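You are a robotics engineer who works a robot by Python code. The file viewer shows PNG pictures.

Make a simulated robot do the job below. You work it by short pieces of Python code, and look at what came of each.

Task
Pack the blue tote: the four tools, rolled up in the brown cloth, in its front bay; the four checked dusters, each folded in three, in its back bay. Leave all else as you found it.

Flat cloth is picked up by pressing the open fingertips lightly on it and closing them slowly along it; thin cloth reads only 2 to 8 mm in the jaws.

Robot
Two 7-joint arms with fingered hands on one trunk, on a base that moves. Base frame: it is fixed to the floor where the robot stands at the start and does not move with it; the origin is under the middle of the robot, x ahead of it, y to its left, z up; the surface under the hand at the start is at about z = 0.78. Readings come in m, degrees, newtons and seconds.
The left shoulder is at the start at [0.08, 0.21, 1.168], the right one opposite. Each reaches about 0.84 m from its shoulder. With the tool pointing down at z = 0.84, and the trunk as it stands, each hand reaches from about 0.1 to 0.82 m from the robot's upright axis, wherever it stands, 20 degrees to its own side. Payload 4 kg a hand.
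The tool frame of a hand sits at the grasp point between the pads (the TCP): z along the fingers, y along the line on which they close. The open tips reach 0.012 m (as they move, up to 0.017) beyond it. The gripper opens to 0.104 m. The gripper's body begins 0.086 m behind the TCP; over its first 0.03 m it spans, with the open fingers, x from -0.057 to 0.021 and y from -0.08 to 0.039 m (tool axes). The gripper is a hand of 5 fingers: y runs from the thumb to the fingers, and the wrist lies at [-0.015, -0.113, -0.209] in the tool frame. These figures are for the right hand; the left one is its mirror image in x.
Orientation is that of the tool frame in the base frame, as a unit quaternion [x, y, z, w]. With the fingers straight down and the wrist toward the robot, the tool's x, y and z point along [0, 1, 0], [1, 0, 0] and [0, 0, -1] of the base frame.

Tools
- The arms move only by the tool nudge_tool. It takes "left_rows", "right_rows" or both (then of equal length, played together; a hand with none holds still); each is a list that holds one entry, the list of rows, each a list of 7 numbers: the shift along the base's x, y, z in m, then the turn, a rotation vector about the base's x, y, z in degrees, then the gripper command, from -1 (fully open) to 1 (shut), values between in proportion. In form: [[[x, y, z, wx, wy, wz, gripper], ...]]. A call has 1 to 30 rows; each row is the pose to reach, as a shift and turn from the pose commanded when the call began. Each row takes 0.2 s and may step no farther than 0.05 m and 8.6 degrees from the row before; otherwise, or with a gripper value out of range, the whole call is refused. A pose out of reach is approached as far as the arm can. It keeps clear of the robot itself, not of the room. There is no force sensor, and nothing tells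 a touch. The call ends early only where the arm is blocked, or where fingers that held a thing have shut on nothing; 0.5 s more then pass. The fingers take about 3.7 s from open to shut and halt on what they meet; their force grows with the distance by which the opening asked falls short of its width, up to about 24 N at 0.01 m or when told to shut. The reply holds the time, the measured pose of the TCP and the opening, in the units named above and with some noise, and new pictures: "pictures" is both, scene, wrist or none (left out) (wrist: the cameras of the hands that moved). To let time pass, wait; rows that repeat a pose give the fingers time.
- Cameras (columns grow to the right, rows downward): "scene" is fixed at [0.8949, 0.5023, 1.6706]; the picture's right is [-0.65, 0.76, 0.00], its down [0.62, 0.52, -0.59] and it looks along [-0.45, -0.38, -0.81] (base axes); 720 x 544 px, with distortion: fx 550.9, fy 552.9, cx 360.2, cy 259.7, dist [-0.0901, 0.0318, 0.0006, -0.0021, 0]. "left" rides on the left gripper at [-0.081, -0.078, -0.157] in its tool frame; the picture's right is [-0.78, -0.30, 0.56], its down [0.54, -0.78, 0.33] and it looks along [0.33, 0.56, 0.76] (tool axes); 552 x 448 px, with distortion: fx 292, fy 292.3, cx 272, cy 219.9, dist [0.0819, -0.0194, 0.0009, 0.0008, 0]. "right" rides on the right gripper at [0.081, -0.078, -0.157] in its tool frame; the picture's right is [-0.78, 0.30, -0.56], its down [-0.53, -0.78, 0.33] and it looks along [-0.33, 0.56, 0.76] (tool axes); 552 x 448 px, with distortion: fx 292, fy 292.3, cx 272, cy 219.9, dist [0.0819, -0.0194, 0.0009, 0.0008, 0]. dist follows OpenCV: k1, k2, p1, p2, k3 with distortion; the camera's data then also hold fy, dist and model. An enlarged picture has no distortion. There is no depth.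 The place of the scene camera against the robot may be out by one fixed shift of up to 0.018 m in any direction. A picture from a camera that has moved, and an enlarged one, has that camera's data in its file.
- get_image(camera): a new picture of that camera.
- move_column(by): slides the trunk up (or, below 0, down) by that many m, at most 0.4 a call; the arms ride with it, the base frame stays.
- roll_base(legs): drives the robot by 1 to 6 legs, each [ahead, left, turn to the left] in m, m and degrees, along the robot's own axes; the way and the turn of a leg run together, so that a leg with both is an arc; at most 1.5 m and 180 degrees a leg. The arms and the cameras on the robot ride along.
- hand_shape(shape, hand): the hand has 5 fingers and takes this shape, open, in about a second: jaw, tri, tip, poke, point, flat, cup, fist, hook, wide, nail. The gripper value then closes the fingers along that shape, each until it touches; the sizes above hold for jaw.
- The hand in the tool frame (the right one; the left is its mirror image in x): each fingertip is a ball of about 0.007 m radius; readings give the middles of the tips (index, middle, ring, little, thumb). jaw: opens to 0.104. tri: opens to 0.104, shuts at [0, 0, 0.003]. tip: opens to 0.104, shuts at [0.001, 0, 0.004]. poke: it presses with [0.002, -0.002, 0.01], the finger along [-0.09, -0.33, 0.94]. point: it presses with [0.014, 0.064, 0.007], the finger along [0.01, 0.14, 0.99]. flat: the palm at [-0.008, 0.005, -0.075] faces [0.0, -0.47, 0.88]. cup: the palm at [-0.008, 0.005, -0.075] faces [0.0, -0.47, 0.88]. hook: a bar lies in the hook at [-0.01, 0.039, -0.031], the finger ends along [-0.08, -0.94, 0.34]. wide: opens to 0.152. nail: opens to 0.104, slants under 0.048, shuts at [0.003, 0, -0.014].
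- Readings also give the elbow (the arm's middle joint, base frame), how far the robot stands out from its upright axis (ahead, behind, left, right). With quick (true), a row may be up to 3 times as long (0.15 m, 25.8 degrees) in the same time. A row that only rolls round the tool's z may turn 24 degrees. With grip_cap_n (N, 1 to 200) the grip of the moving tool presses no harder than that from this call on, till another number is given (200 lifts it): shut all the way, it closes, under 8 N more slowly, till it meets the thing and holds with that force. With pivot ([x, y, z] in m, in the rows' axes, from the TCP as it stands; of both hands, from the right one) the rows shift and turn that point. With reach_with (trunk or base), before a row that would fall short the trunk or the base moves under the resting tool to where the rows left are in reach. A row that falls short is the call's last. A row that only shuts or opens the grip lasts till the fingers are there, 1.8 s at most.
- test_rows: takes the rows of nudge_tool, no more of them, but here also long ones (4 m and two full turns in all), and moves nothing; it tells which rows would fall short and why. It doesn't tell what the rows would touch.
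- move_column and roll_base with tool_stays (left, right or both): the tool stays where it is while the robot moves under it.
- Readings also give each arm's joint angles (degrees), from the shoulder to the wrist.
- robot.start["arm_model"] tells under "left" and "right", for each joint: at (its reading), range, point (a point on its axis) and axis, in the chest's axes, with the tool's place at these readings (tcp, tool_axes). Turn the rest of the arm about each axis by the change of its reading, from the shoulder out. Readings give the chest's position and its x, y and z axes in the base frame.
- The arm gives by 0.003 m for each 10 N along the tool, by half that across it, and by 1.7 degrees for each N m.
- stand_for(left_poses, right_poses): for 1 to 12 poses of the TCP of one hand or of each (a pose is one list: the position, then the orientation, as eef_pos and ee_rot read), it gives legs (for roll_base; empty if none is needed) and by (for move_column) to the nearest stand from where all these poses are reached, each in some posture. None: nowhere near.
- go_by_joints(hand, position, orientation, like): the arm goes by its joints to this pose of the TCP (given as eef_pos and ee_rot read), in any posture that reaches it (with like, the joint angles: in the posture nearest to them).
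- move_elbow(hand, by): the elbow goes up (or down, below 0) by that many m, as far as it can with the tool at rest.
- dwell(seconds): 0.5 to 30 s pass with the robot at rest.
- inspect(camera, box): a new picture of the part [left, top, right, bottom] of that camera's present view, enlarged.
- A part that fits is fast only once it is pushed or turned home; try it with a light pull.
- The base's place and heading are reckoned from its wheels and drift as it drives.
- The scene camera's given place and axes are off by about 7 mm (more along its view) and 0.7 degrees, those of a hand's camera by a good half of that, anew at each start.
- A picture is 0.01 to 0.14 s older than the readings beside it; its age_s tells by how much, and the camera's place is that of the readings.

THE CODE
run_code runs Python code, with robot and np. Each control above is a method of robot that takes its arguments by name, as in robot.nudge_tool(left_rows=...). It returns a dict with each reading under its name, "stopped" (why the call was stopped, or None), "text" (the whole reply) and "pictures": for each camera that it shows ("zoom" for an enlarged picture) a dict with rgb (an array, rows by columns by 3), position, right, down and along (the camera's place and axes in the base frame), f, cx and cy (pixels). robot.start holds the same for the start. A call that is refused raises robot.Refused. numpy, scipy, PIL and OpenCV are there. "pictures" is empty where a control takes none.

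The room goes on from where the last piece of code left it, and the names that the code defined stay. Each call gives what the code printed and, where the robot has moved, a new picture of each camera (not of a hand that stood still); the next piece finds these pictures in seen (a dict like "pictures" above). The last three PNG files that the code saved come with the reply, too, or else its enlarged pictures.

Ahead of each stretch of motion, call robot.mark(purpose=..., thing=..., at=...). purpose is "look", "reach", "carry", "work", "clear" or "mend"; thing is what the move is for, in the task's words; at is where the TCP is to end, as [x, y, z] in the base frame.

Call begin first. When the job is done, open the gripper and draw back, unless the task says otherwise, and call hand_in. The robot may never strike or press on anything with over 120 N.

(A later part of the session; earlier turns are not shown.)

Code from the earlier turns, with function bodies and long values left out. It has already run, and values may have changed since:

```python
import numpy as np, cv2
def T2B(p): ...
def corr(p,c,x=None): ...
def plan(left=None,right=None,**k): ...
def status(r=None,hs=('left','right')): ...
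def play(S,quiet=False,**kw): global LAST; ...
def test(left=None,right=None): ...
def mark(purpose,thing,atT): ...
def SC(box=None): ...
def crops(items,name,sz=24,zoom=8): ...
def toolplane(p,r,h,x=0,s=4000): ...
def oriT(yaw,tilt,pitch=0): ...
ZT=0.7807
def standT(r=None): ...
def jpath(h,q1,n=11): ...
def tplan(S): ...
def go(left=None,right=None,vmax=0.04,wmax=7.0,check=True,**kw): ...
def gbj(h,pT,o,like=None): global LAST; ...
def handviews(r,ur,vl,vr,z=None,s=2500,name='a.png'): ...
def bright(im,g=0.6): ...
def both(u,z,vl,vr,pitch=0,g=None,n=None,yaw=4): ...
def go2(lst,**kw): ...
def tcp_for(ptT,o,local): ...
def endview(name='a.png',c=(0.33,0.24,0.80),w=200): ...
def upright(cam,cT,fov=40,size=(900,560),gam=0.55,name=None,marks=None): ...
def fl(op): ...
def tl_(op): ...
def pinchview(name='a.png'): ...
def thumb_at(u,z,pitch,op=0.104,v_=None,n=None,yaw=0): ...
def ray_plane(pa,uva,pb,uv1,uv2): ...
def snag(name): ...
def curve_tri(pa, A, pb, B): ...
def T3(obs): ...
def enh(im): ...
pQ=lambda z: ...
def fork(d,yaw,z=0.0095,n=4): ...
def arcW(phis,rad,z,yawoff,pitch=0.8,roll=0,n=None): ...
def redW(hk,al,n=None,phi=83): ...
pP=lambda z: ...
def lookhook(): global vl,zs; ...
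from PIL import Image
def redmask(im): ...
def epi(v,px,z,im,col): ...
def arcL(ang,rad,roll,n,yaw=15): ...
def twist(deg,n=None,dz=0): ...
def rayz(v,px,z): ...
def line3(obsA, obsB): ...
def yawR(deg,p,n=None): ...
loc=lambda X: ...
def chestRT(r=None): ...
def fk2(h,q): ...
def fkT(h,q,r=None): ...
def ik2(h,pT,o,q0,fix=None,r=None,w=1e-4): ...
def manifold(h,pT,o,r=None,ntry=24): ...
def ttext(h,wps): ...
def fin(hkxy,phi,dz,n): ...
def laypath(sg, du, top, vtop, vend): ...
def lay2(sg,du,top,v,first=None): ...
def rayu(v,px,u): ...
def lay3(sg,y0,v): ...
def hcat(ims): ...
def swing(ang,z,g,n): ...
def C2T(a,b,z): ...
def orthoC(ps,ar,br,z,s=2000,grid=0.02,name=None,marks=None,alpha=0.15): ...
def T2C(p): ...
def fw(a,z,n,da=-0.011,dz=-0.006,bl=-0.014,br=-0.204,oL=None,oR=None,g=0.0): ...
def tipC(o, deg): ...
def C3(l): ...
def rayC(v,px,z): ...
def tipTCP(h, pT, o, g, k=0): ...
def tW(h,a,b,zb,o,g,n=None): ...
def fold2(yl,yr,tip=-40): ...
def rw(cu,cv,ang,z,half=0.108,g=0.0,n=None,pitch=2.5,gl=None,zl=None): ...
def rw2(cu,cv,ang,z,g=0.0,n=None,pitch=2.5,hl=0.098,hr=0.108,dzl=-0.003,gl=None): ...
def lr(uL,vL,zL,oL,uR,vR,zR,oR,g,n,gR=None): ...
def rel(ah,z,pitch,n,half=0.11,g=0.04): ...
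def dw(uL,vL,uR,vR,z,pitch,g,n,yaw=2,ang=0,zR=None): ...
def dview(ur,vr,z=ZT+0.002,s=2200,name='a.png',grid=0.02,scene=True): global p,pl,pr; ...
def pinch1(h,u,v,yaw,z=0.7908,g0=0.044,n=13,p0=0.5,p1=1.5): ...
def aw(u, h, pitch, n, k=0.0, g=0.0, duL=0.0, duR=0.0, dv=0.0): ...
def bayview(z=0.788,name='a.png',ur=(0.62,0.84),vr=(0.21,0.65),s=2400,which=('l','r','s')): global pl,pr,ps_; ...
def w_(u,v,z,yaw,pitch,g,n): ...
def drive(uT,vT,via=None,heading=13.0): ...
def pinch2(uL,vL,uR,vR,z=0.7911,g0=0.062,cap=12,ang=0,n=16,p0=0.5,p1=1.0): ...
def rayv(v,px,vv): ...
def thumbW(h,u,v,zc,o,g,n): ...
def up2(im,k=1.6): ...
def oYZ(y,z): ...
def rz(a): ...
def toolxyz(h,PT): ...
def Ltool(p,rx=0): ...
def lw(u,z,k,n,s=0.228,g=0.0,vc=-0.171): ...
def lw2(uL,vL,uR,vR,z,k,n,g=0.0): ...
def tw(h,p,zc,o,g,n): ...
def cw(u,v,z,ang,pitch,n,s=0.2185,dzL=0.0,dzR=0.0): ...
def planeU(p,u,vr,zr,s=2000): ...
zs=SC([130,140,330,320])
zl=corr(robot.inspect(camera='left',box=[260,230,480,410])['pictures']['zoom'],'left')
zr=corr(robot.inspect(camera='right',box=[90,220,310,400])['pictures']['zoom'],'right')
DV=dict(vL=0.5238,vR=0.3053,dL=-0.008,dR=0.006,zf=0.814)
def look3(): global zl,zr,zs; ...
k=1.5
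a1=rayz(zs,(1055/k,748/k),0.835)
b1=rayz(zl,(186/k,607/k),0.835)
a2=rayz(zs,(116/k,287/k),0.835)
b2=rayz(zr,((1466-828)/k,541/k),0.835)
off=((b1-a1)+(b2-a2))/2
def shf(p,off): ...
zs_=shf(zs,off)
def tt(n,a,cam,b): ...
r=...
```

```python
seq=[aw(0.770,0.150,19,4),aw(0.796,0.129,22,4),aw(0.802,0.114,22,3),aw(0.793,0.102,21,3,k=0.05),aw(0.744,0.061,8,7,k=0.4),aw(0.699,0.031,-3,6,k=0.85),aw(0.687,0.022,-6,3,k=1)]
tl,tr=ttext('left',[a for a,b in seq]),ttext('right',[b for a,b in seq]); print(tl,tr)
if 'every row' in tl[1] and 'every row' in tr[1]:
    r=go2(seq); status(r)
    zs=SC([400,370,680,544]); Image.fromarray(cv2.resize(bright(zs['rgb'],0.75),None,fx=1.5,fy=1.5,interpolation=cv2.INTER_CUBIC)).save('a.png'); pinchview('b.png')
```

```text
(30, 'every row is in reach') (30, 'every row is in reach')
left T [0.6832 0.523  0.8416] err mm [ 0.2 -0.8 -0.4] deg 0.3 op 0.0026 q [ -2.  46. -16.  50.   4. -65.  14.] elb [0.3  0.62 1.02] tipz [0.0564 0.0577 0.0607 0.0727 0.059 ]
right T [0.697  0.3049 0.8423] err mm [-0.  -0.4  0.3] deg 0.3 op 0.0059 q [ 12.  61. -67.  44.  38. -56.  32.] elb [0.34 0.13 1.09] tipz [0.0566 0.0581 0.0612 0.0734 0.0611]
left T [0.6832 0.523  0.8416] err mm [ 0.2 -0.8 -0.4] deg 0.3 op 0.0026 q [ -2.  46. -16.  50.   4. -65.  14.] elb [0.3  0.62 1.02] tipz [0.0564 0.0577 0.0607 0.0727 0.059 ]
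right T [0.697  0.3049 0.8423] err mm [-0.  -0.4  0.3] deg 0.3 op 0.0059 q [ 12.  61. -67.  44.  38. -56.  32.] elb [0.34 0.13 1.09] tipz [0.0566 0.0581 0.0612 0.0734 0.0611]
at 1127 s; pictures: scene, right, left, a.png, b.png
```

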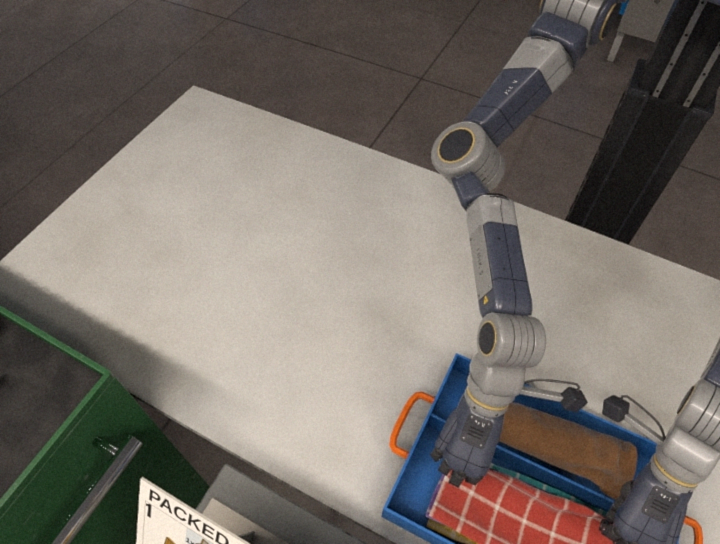

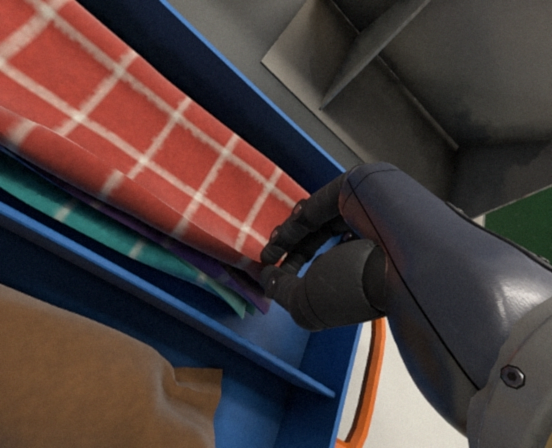

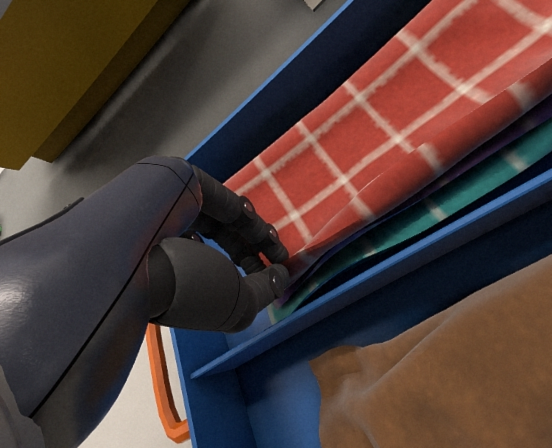

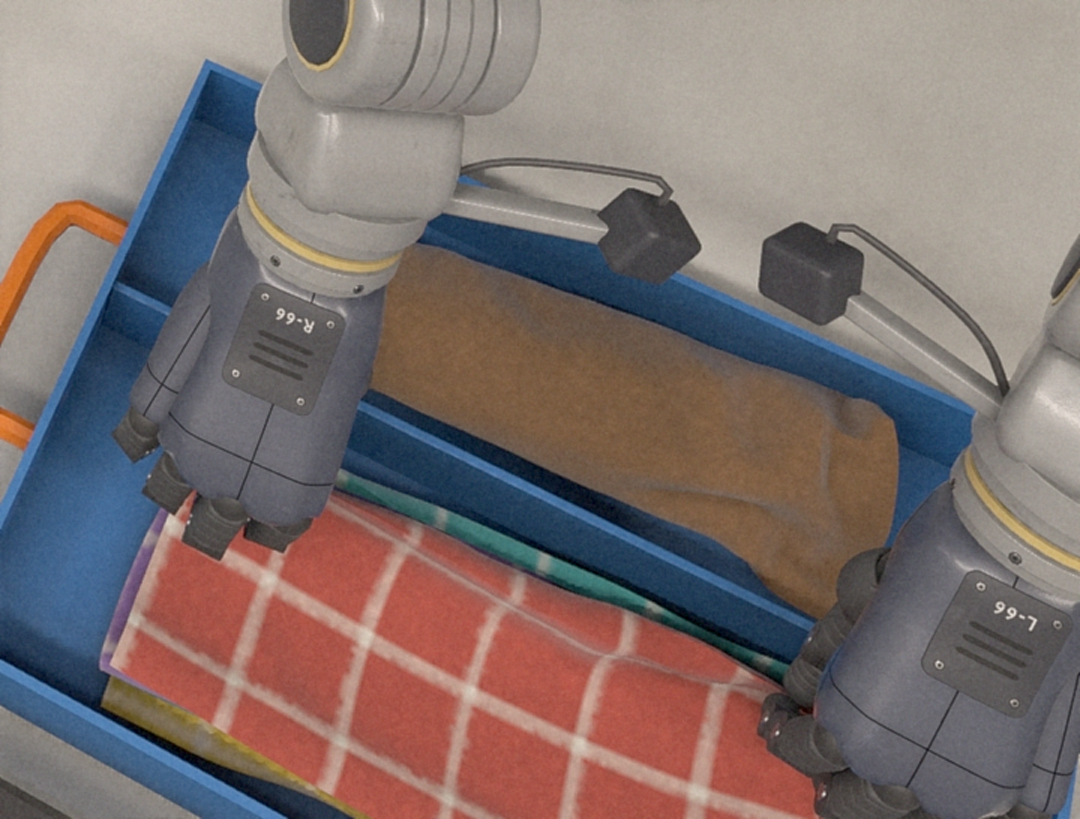

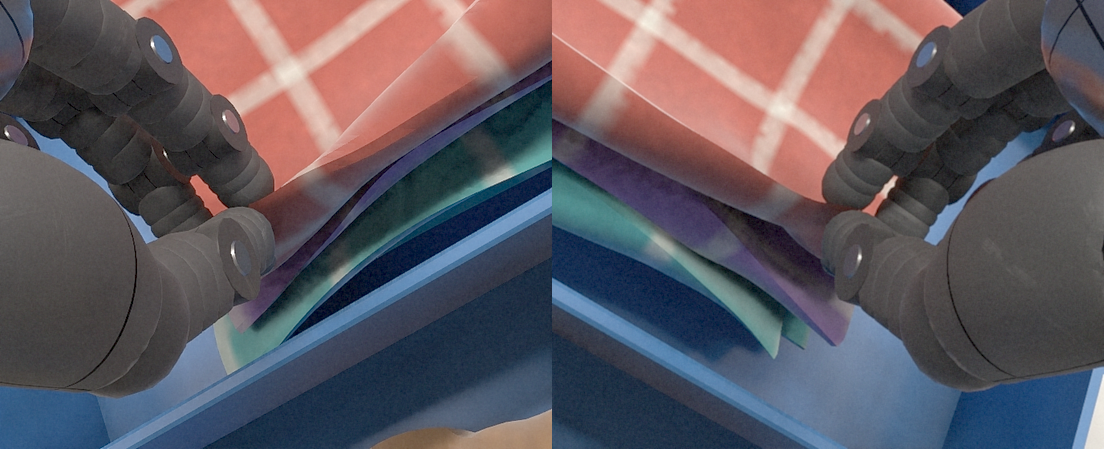

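```python
mark('clear','red duster',(0.675,0.4145,0.925))
L_=[w_(0.683,0.5238,0.842,-2,-6,0.008,2),w_(0.684,0.525,0.849,-2,-5,0.019,4),w_(0.683,0.529,0.872,-2,-2,0.026,3),w_(0.672,0.538,0.925,-2,4,0.04,5)]
R_=[w_(0.694,0.3053,0.842,2,-6,0.008,2),w_(0.694,0.304,0.849,2,-5,0.020,4),w_(0.691,0.300,0.872,2,-2,0.026,3),w_(0.672,0.291,0.925,2,4,0.04,5)]
r=go(left=L_,right=R_); status(r)
zs=SC([400,370,680,544]); Image.fromarray(cv2.resize(bright(zs['rgb'],0.75),None,fx=1.5,fy=1.5,interpolation=cv2.INTER_CUBIC)).save('a.png')
bayview(z=0.832,name='b.png',which=('l','r'),s=2200)
```

```text
left T [0.6718 0.5377 0.9249] err mm [-0.2 -0.3 -0.1] deg 0.1 op 0.0385 q [  3.  41. -18.  73.   3. -72.  14.] elb [0.28 0.64 1.  ] tipz [0.1423 0.142  0.146  0.158  0.1396]
right T [0.6715 0.29   0.9256] err mm [-0.5 -1.   0.6] deg 0.2 op 0.0396 q [ 25.  60. -70.  72.  29. -64.  40.] elb [0.32 0.08 1.08] tipz [0.1431 0.1434 0.1465 0.1585 0.1397]
left T [0.6718 0.5377 0.9249] err mm [-0.2 -0.3 -0.1] deg 0.1 op 0.0385 q [  3.  41. -18.  73.   3. -72.  14.] elb [0.28 0.64 1.  ] tipz [0.1423 0.142  0.146  0.158  0.1396]
right T [0.6715 0.29   0.9256] err mm [-0.5 -1.   0.6] deg 0.2 op 0.0396 q [ 25.  60. -70.  72.  29. -64.  40.] elb [0.32 0.08 1.08] tipz [0.1431 0.1434 0.1465 0.1585 0.1397]
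at 1130 s; pictures: scene, right, left, a.png, b.png
```

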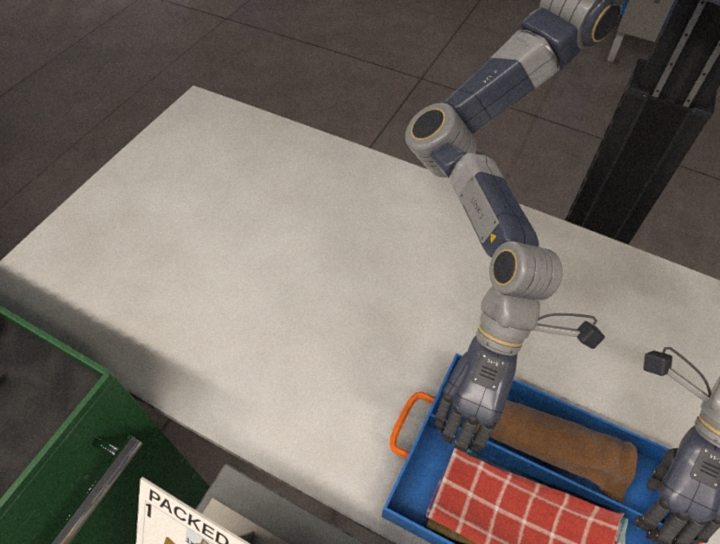

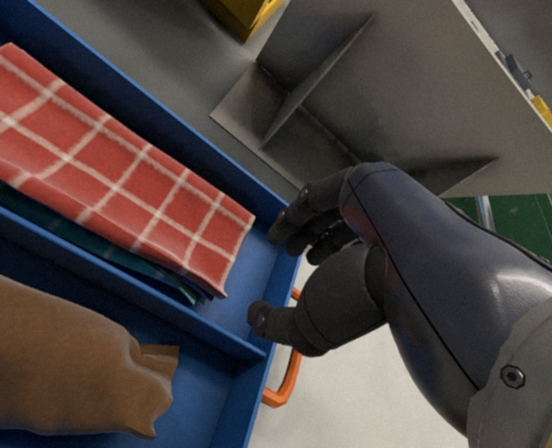

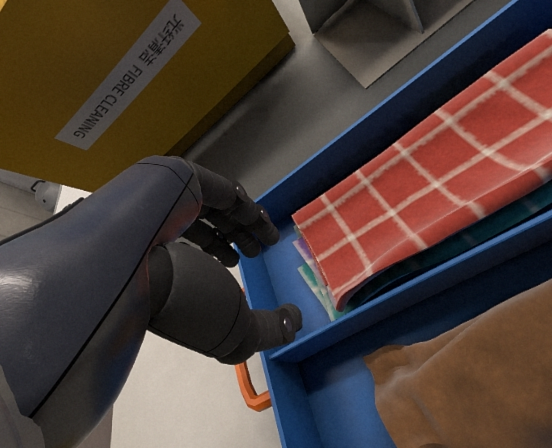

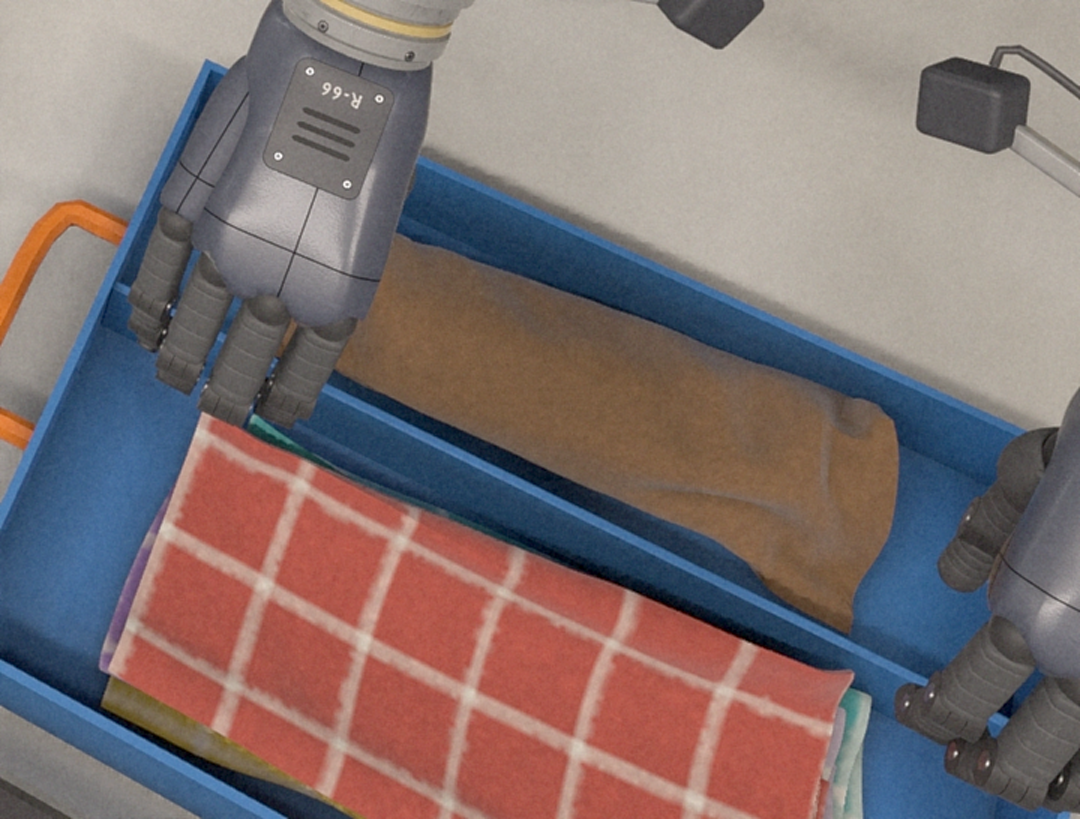

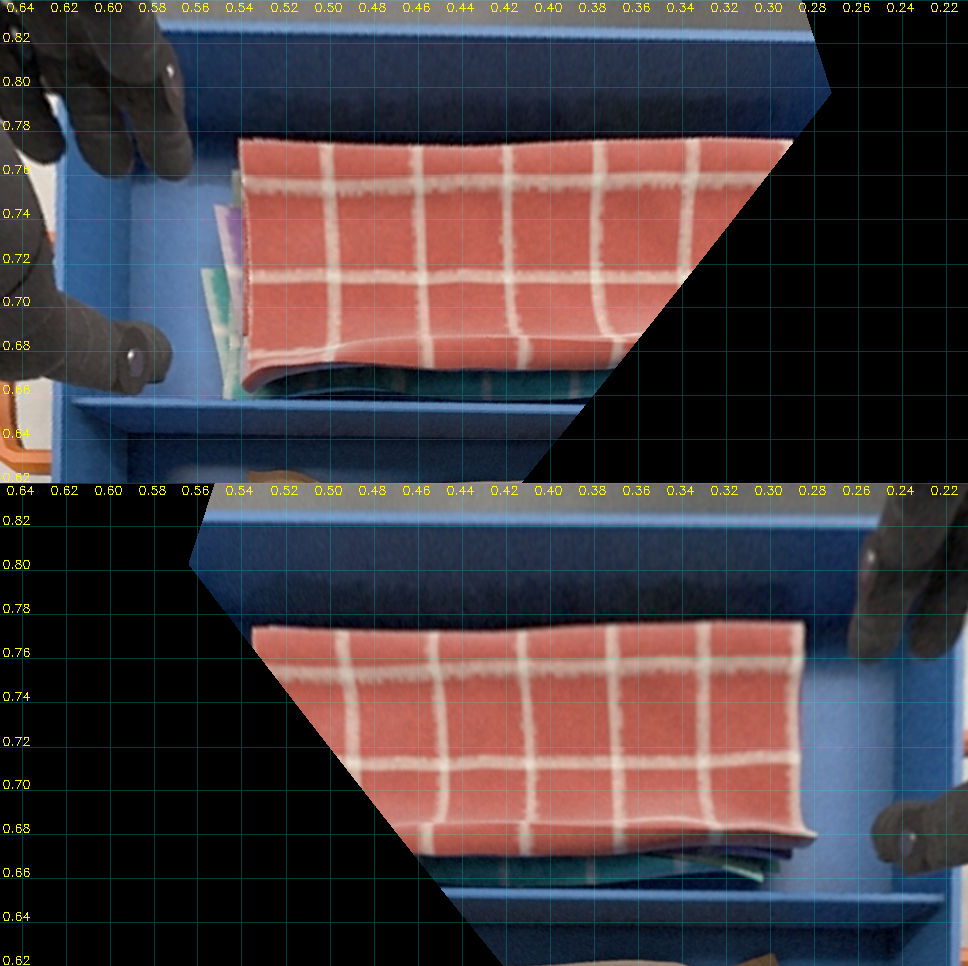

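```python
zl=corr(robot.inspect(camera='left',box=[270,170,470,335])['pictures']['zoom'],'left'); zr=corr(robot.inspect(camera='right',box=[82,170,282,335])['pictures']['zoom'],'right')
Image.fromarray(cv2.resize(bright(np.hstack([zl['rgb'],zr['rgb']]),0.55),None,fx=1.5,fy=1.5,interpolation=cv2.INTER_CUBIC)).save('a.png')
zs=SC([410,420,650,544]); Image.fromarray(cv2.resize(bright(zs['rgb'],0.75),None,fx=1.8,fy=1.8,interpolation=cv2.INTER_CUBIC)).save('b.png')
```

```text
at 1130 s; pictures: a.png, b.png
```

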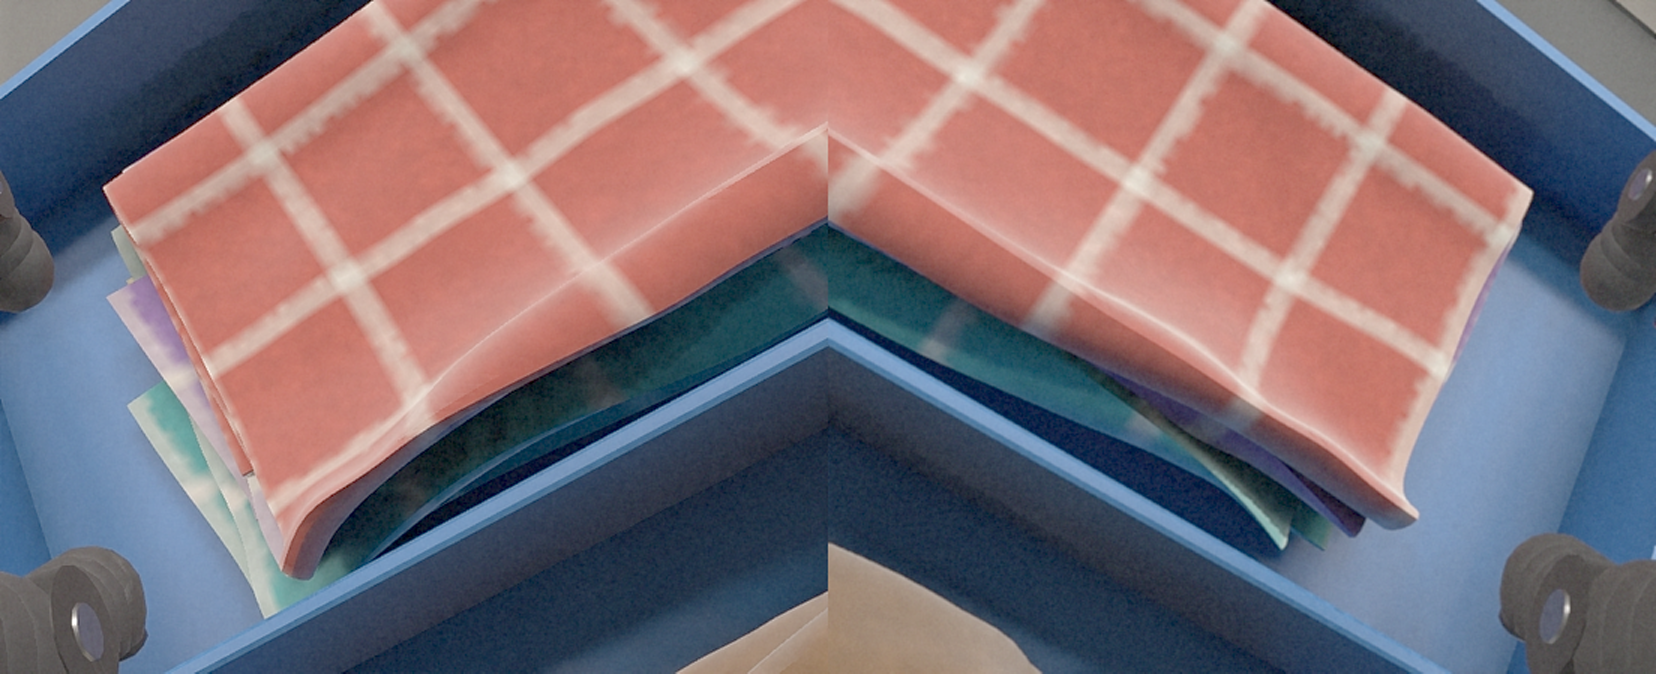

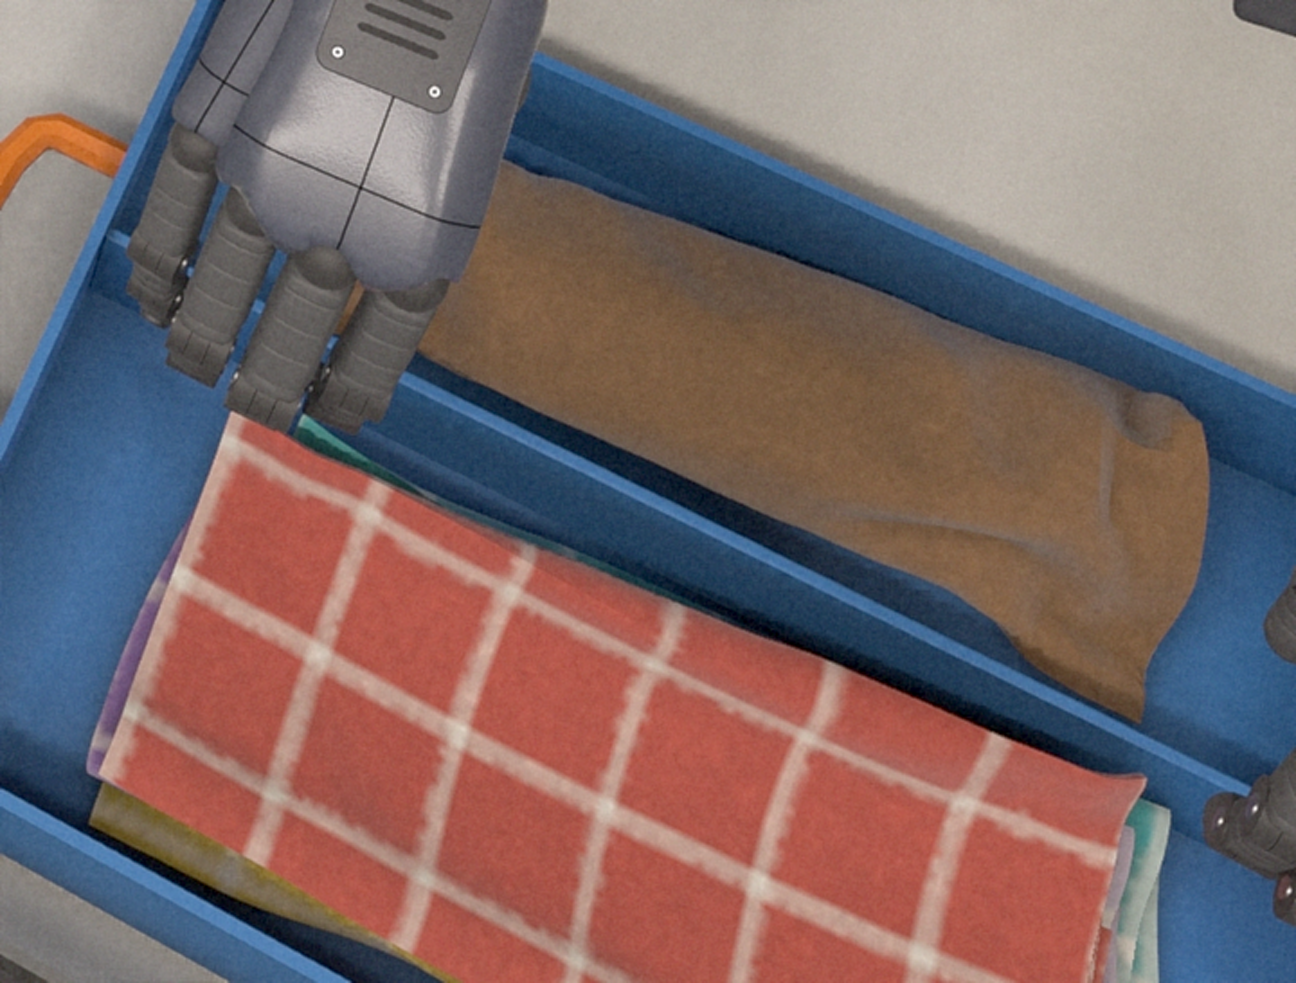

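```python
zs_=shf(zs,off)
def tt(n,a,cam,b): X,res=T3([(zs_,np.array(a)/1.8),(cam,np.array(b)/1.5)]); print(n,X+[0,0,ZT],res)
tt('x L',(920,955),zl,(345,277)); tt('x L2',(758,884),zl,(513,178)); tt('x mid',(605,810),zl,(685,65)); tt('ridge L',(808,738),zl,(592,268)); tt('ridge L1',(963,803),zl,(418,398)); tt('corner L',(1146,777),zl,(283,565))
tt('corner R',(231,411),zr,(1417-828,516)); tt('x R',(318,655),zr,(1290-828,277)); tt('far R',(273,797),zr,(1374-828,142)); tt('far corner R',(110,782),zr,(1531-828,193)); tt('ridge R',(514,590),zr,(1075-828,280))
p0=robot.start['pictures']['scene']; p1=robot.get_image(camera='scene')['pictures']['scene']
Image.fromarray(np.hstack([p0['rgb'],p1['rgb']])).save('a.png')
```

```text
x L [0.7271 0.5017 0.8085] [0.0005 0.0005]
x L2 [0.7287 0.4578 0.8021] [0.0003 0.0003]
x mid [0.73   0.4139 0.8007] [0.0004 0.0004]
ridge L [0.6911 0.4561 0.8211] [0. 0.]
ridge L1 [0.6869 0.4999 0.8196] [0.0004 0.0004]
corner L [0.6634 0.5374 0.8391] [0.0001 0.0001]
corner R [0.6833 0.2763 0.8247] [0.0006 0.0006]
x R [0.7298 0.3259 0.8029] [0.0006 0.0006]
far R [0.7738 0.3269 0.8119] [0.0013 0.0013]
far corner R [0.7911 0.2823 0.8135] [0.0037 0.0037]
ridge R [0.6913 0.3685 0.8202] [0.001 0.001]
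at 1130 s; pictures: a.png
```

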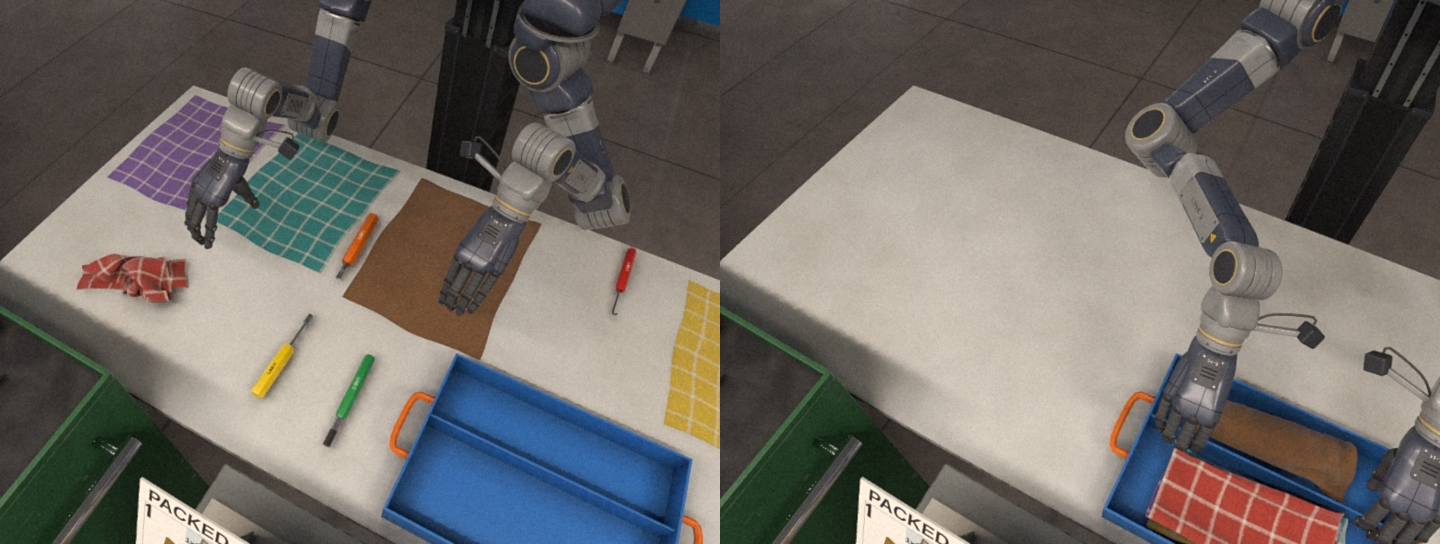

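```python
L_=[w_(0.60,0.555,0.97,-2,8,0.07,5),w_(0.43,0.58,1.0,-2,12,0.104,9)]
R_=[w_(0.60,0.275,0.97,2,8,0.07,5),w_(0.43,0.25,1.0,2,12,0.104,9)]
print(ttext('left',L_),ttext('right',R_))
mark('clear','blue tote',(0.43,0.415,1.0))
r=go(left=L_,right=R_); status(r)
zs=SC([370,330,720,544]); Image.fromarray(cv2.resize(bright(zs['rgb'],0.8),None,fx=1.6,fy=1.6,interpolation=cv2.INTER_CUBIC)).save('a.png')
z2_=SC([120,460,280,544]); Image.fromarray(z2_['rgb']).save('b.png')
```

```text
(14, 'every row is in reach') (14, 'every row is in reach')
left T [0.4299 0.58   1.0003] err mm [-0.1 -0.   0.3] deg 0.2 op 0.1029 q [ 11.   4. -19. 137.  -4. -92.   5.] elb [0.1  0.63 0.94] tipz [0.2274 0.228  0.2309 0.2467 0.205 ]
right T [0.4294 0.2492 1.0004] err mm [-0.6 -0.8  0.4] deg 0.1 op 0.1029 q [ 67.  43. -92. 136.  14. -88.  46.] elb [0.15 0.01 1.02] tipz [0.228  0.2282 0.2323 0.2487 0.2061]
left T [0.4299 0.58   1.0003] err mm [-0.1 -0.   0.3] deg 0.2 op 0.1029 q [ 11.   4. -19. 137.  -4. -92.   5.] elb [0.1  0.63 0.94] tipz [0.2274 0.228  0.2309 0.2467 0.205 ]
right T [0.4294 0.2492 1.0004] err mm [-0.6 -0.8  0.4] deg 0.1 op 0.1029 q [ 67.  43. -92. 136.  14. -88.  46.] elb [0.15 0.01 1.02] tipz [0.228  0.2282 0.2323 0.2487 0.2061]
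at 1133 s; pictures: scene, right, left, a.png, b.png
```

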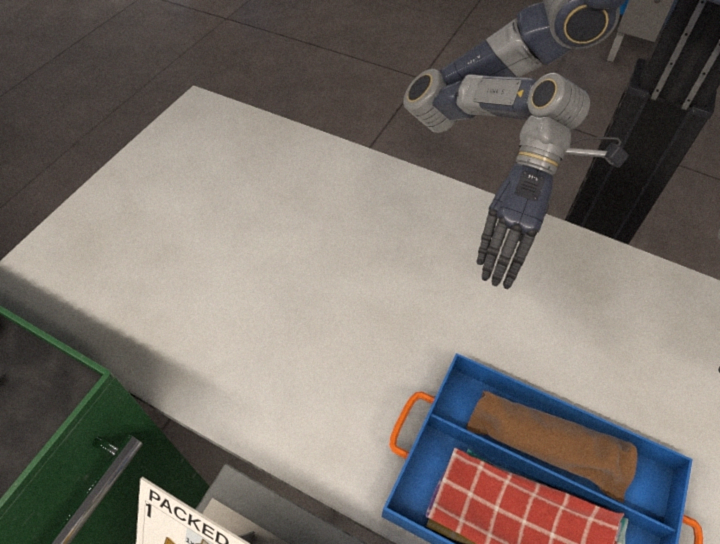

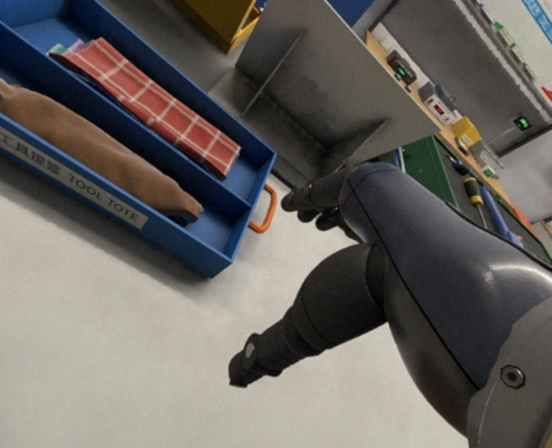

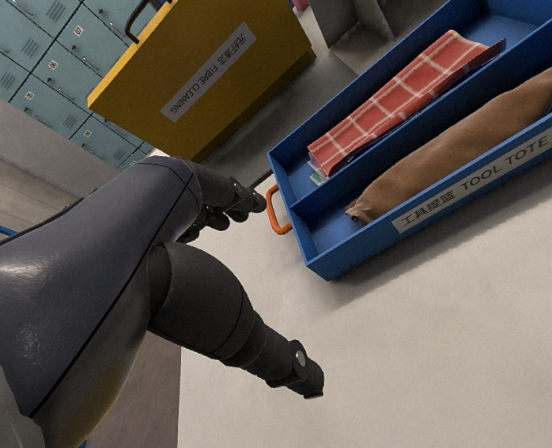

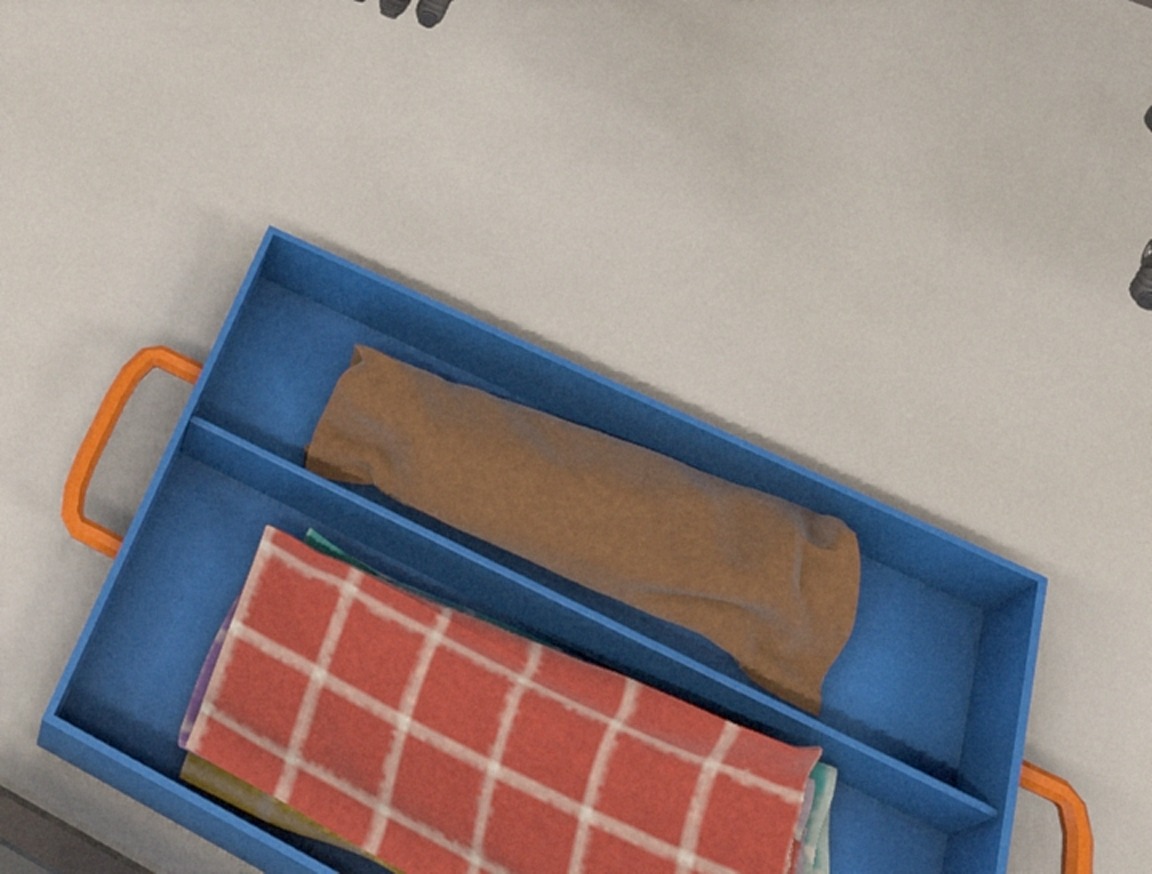

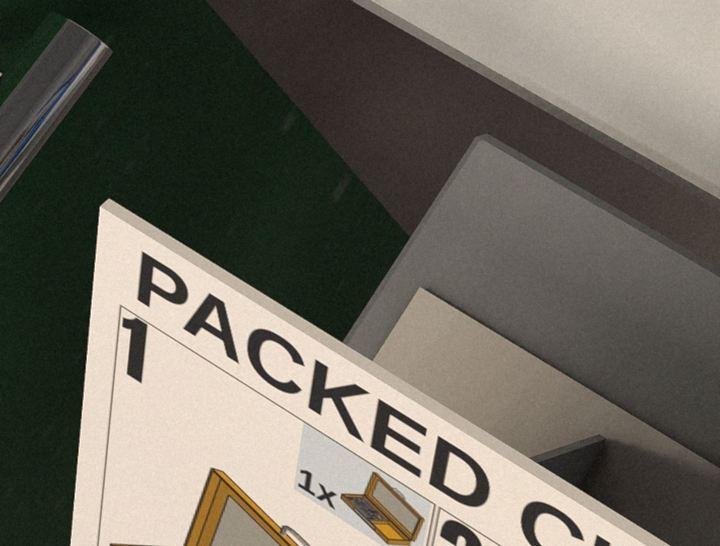

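Request:
hand_in()

```text
Handed in.
```

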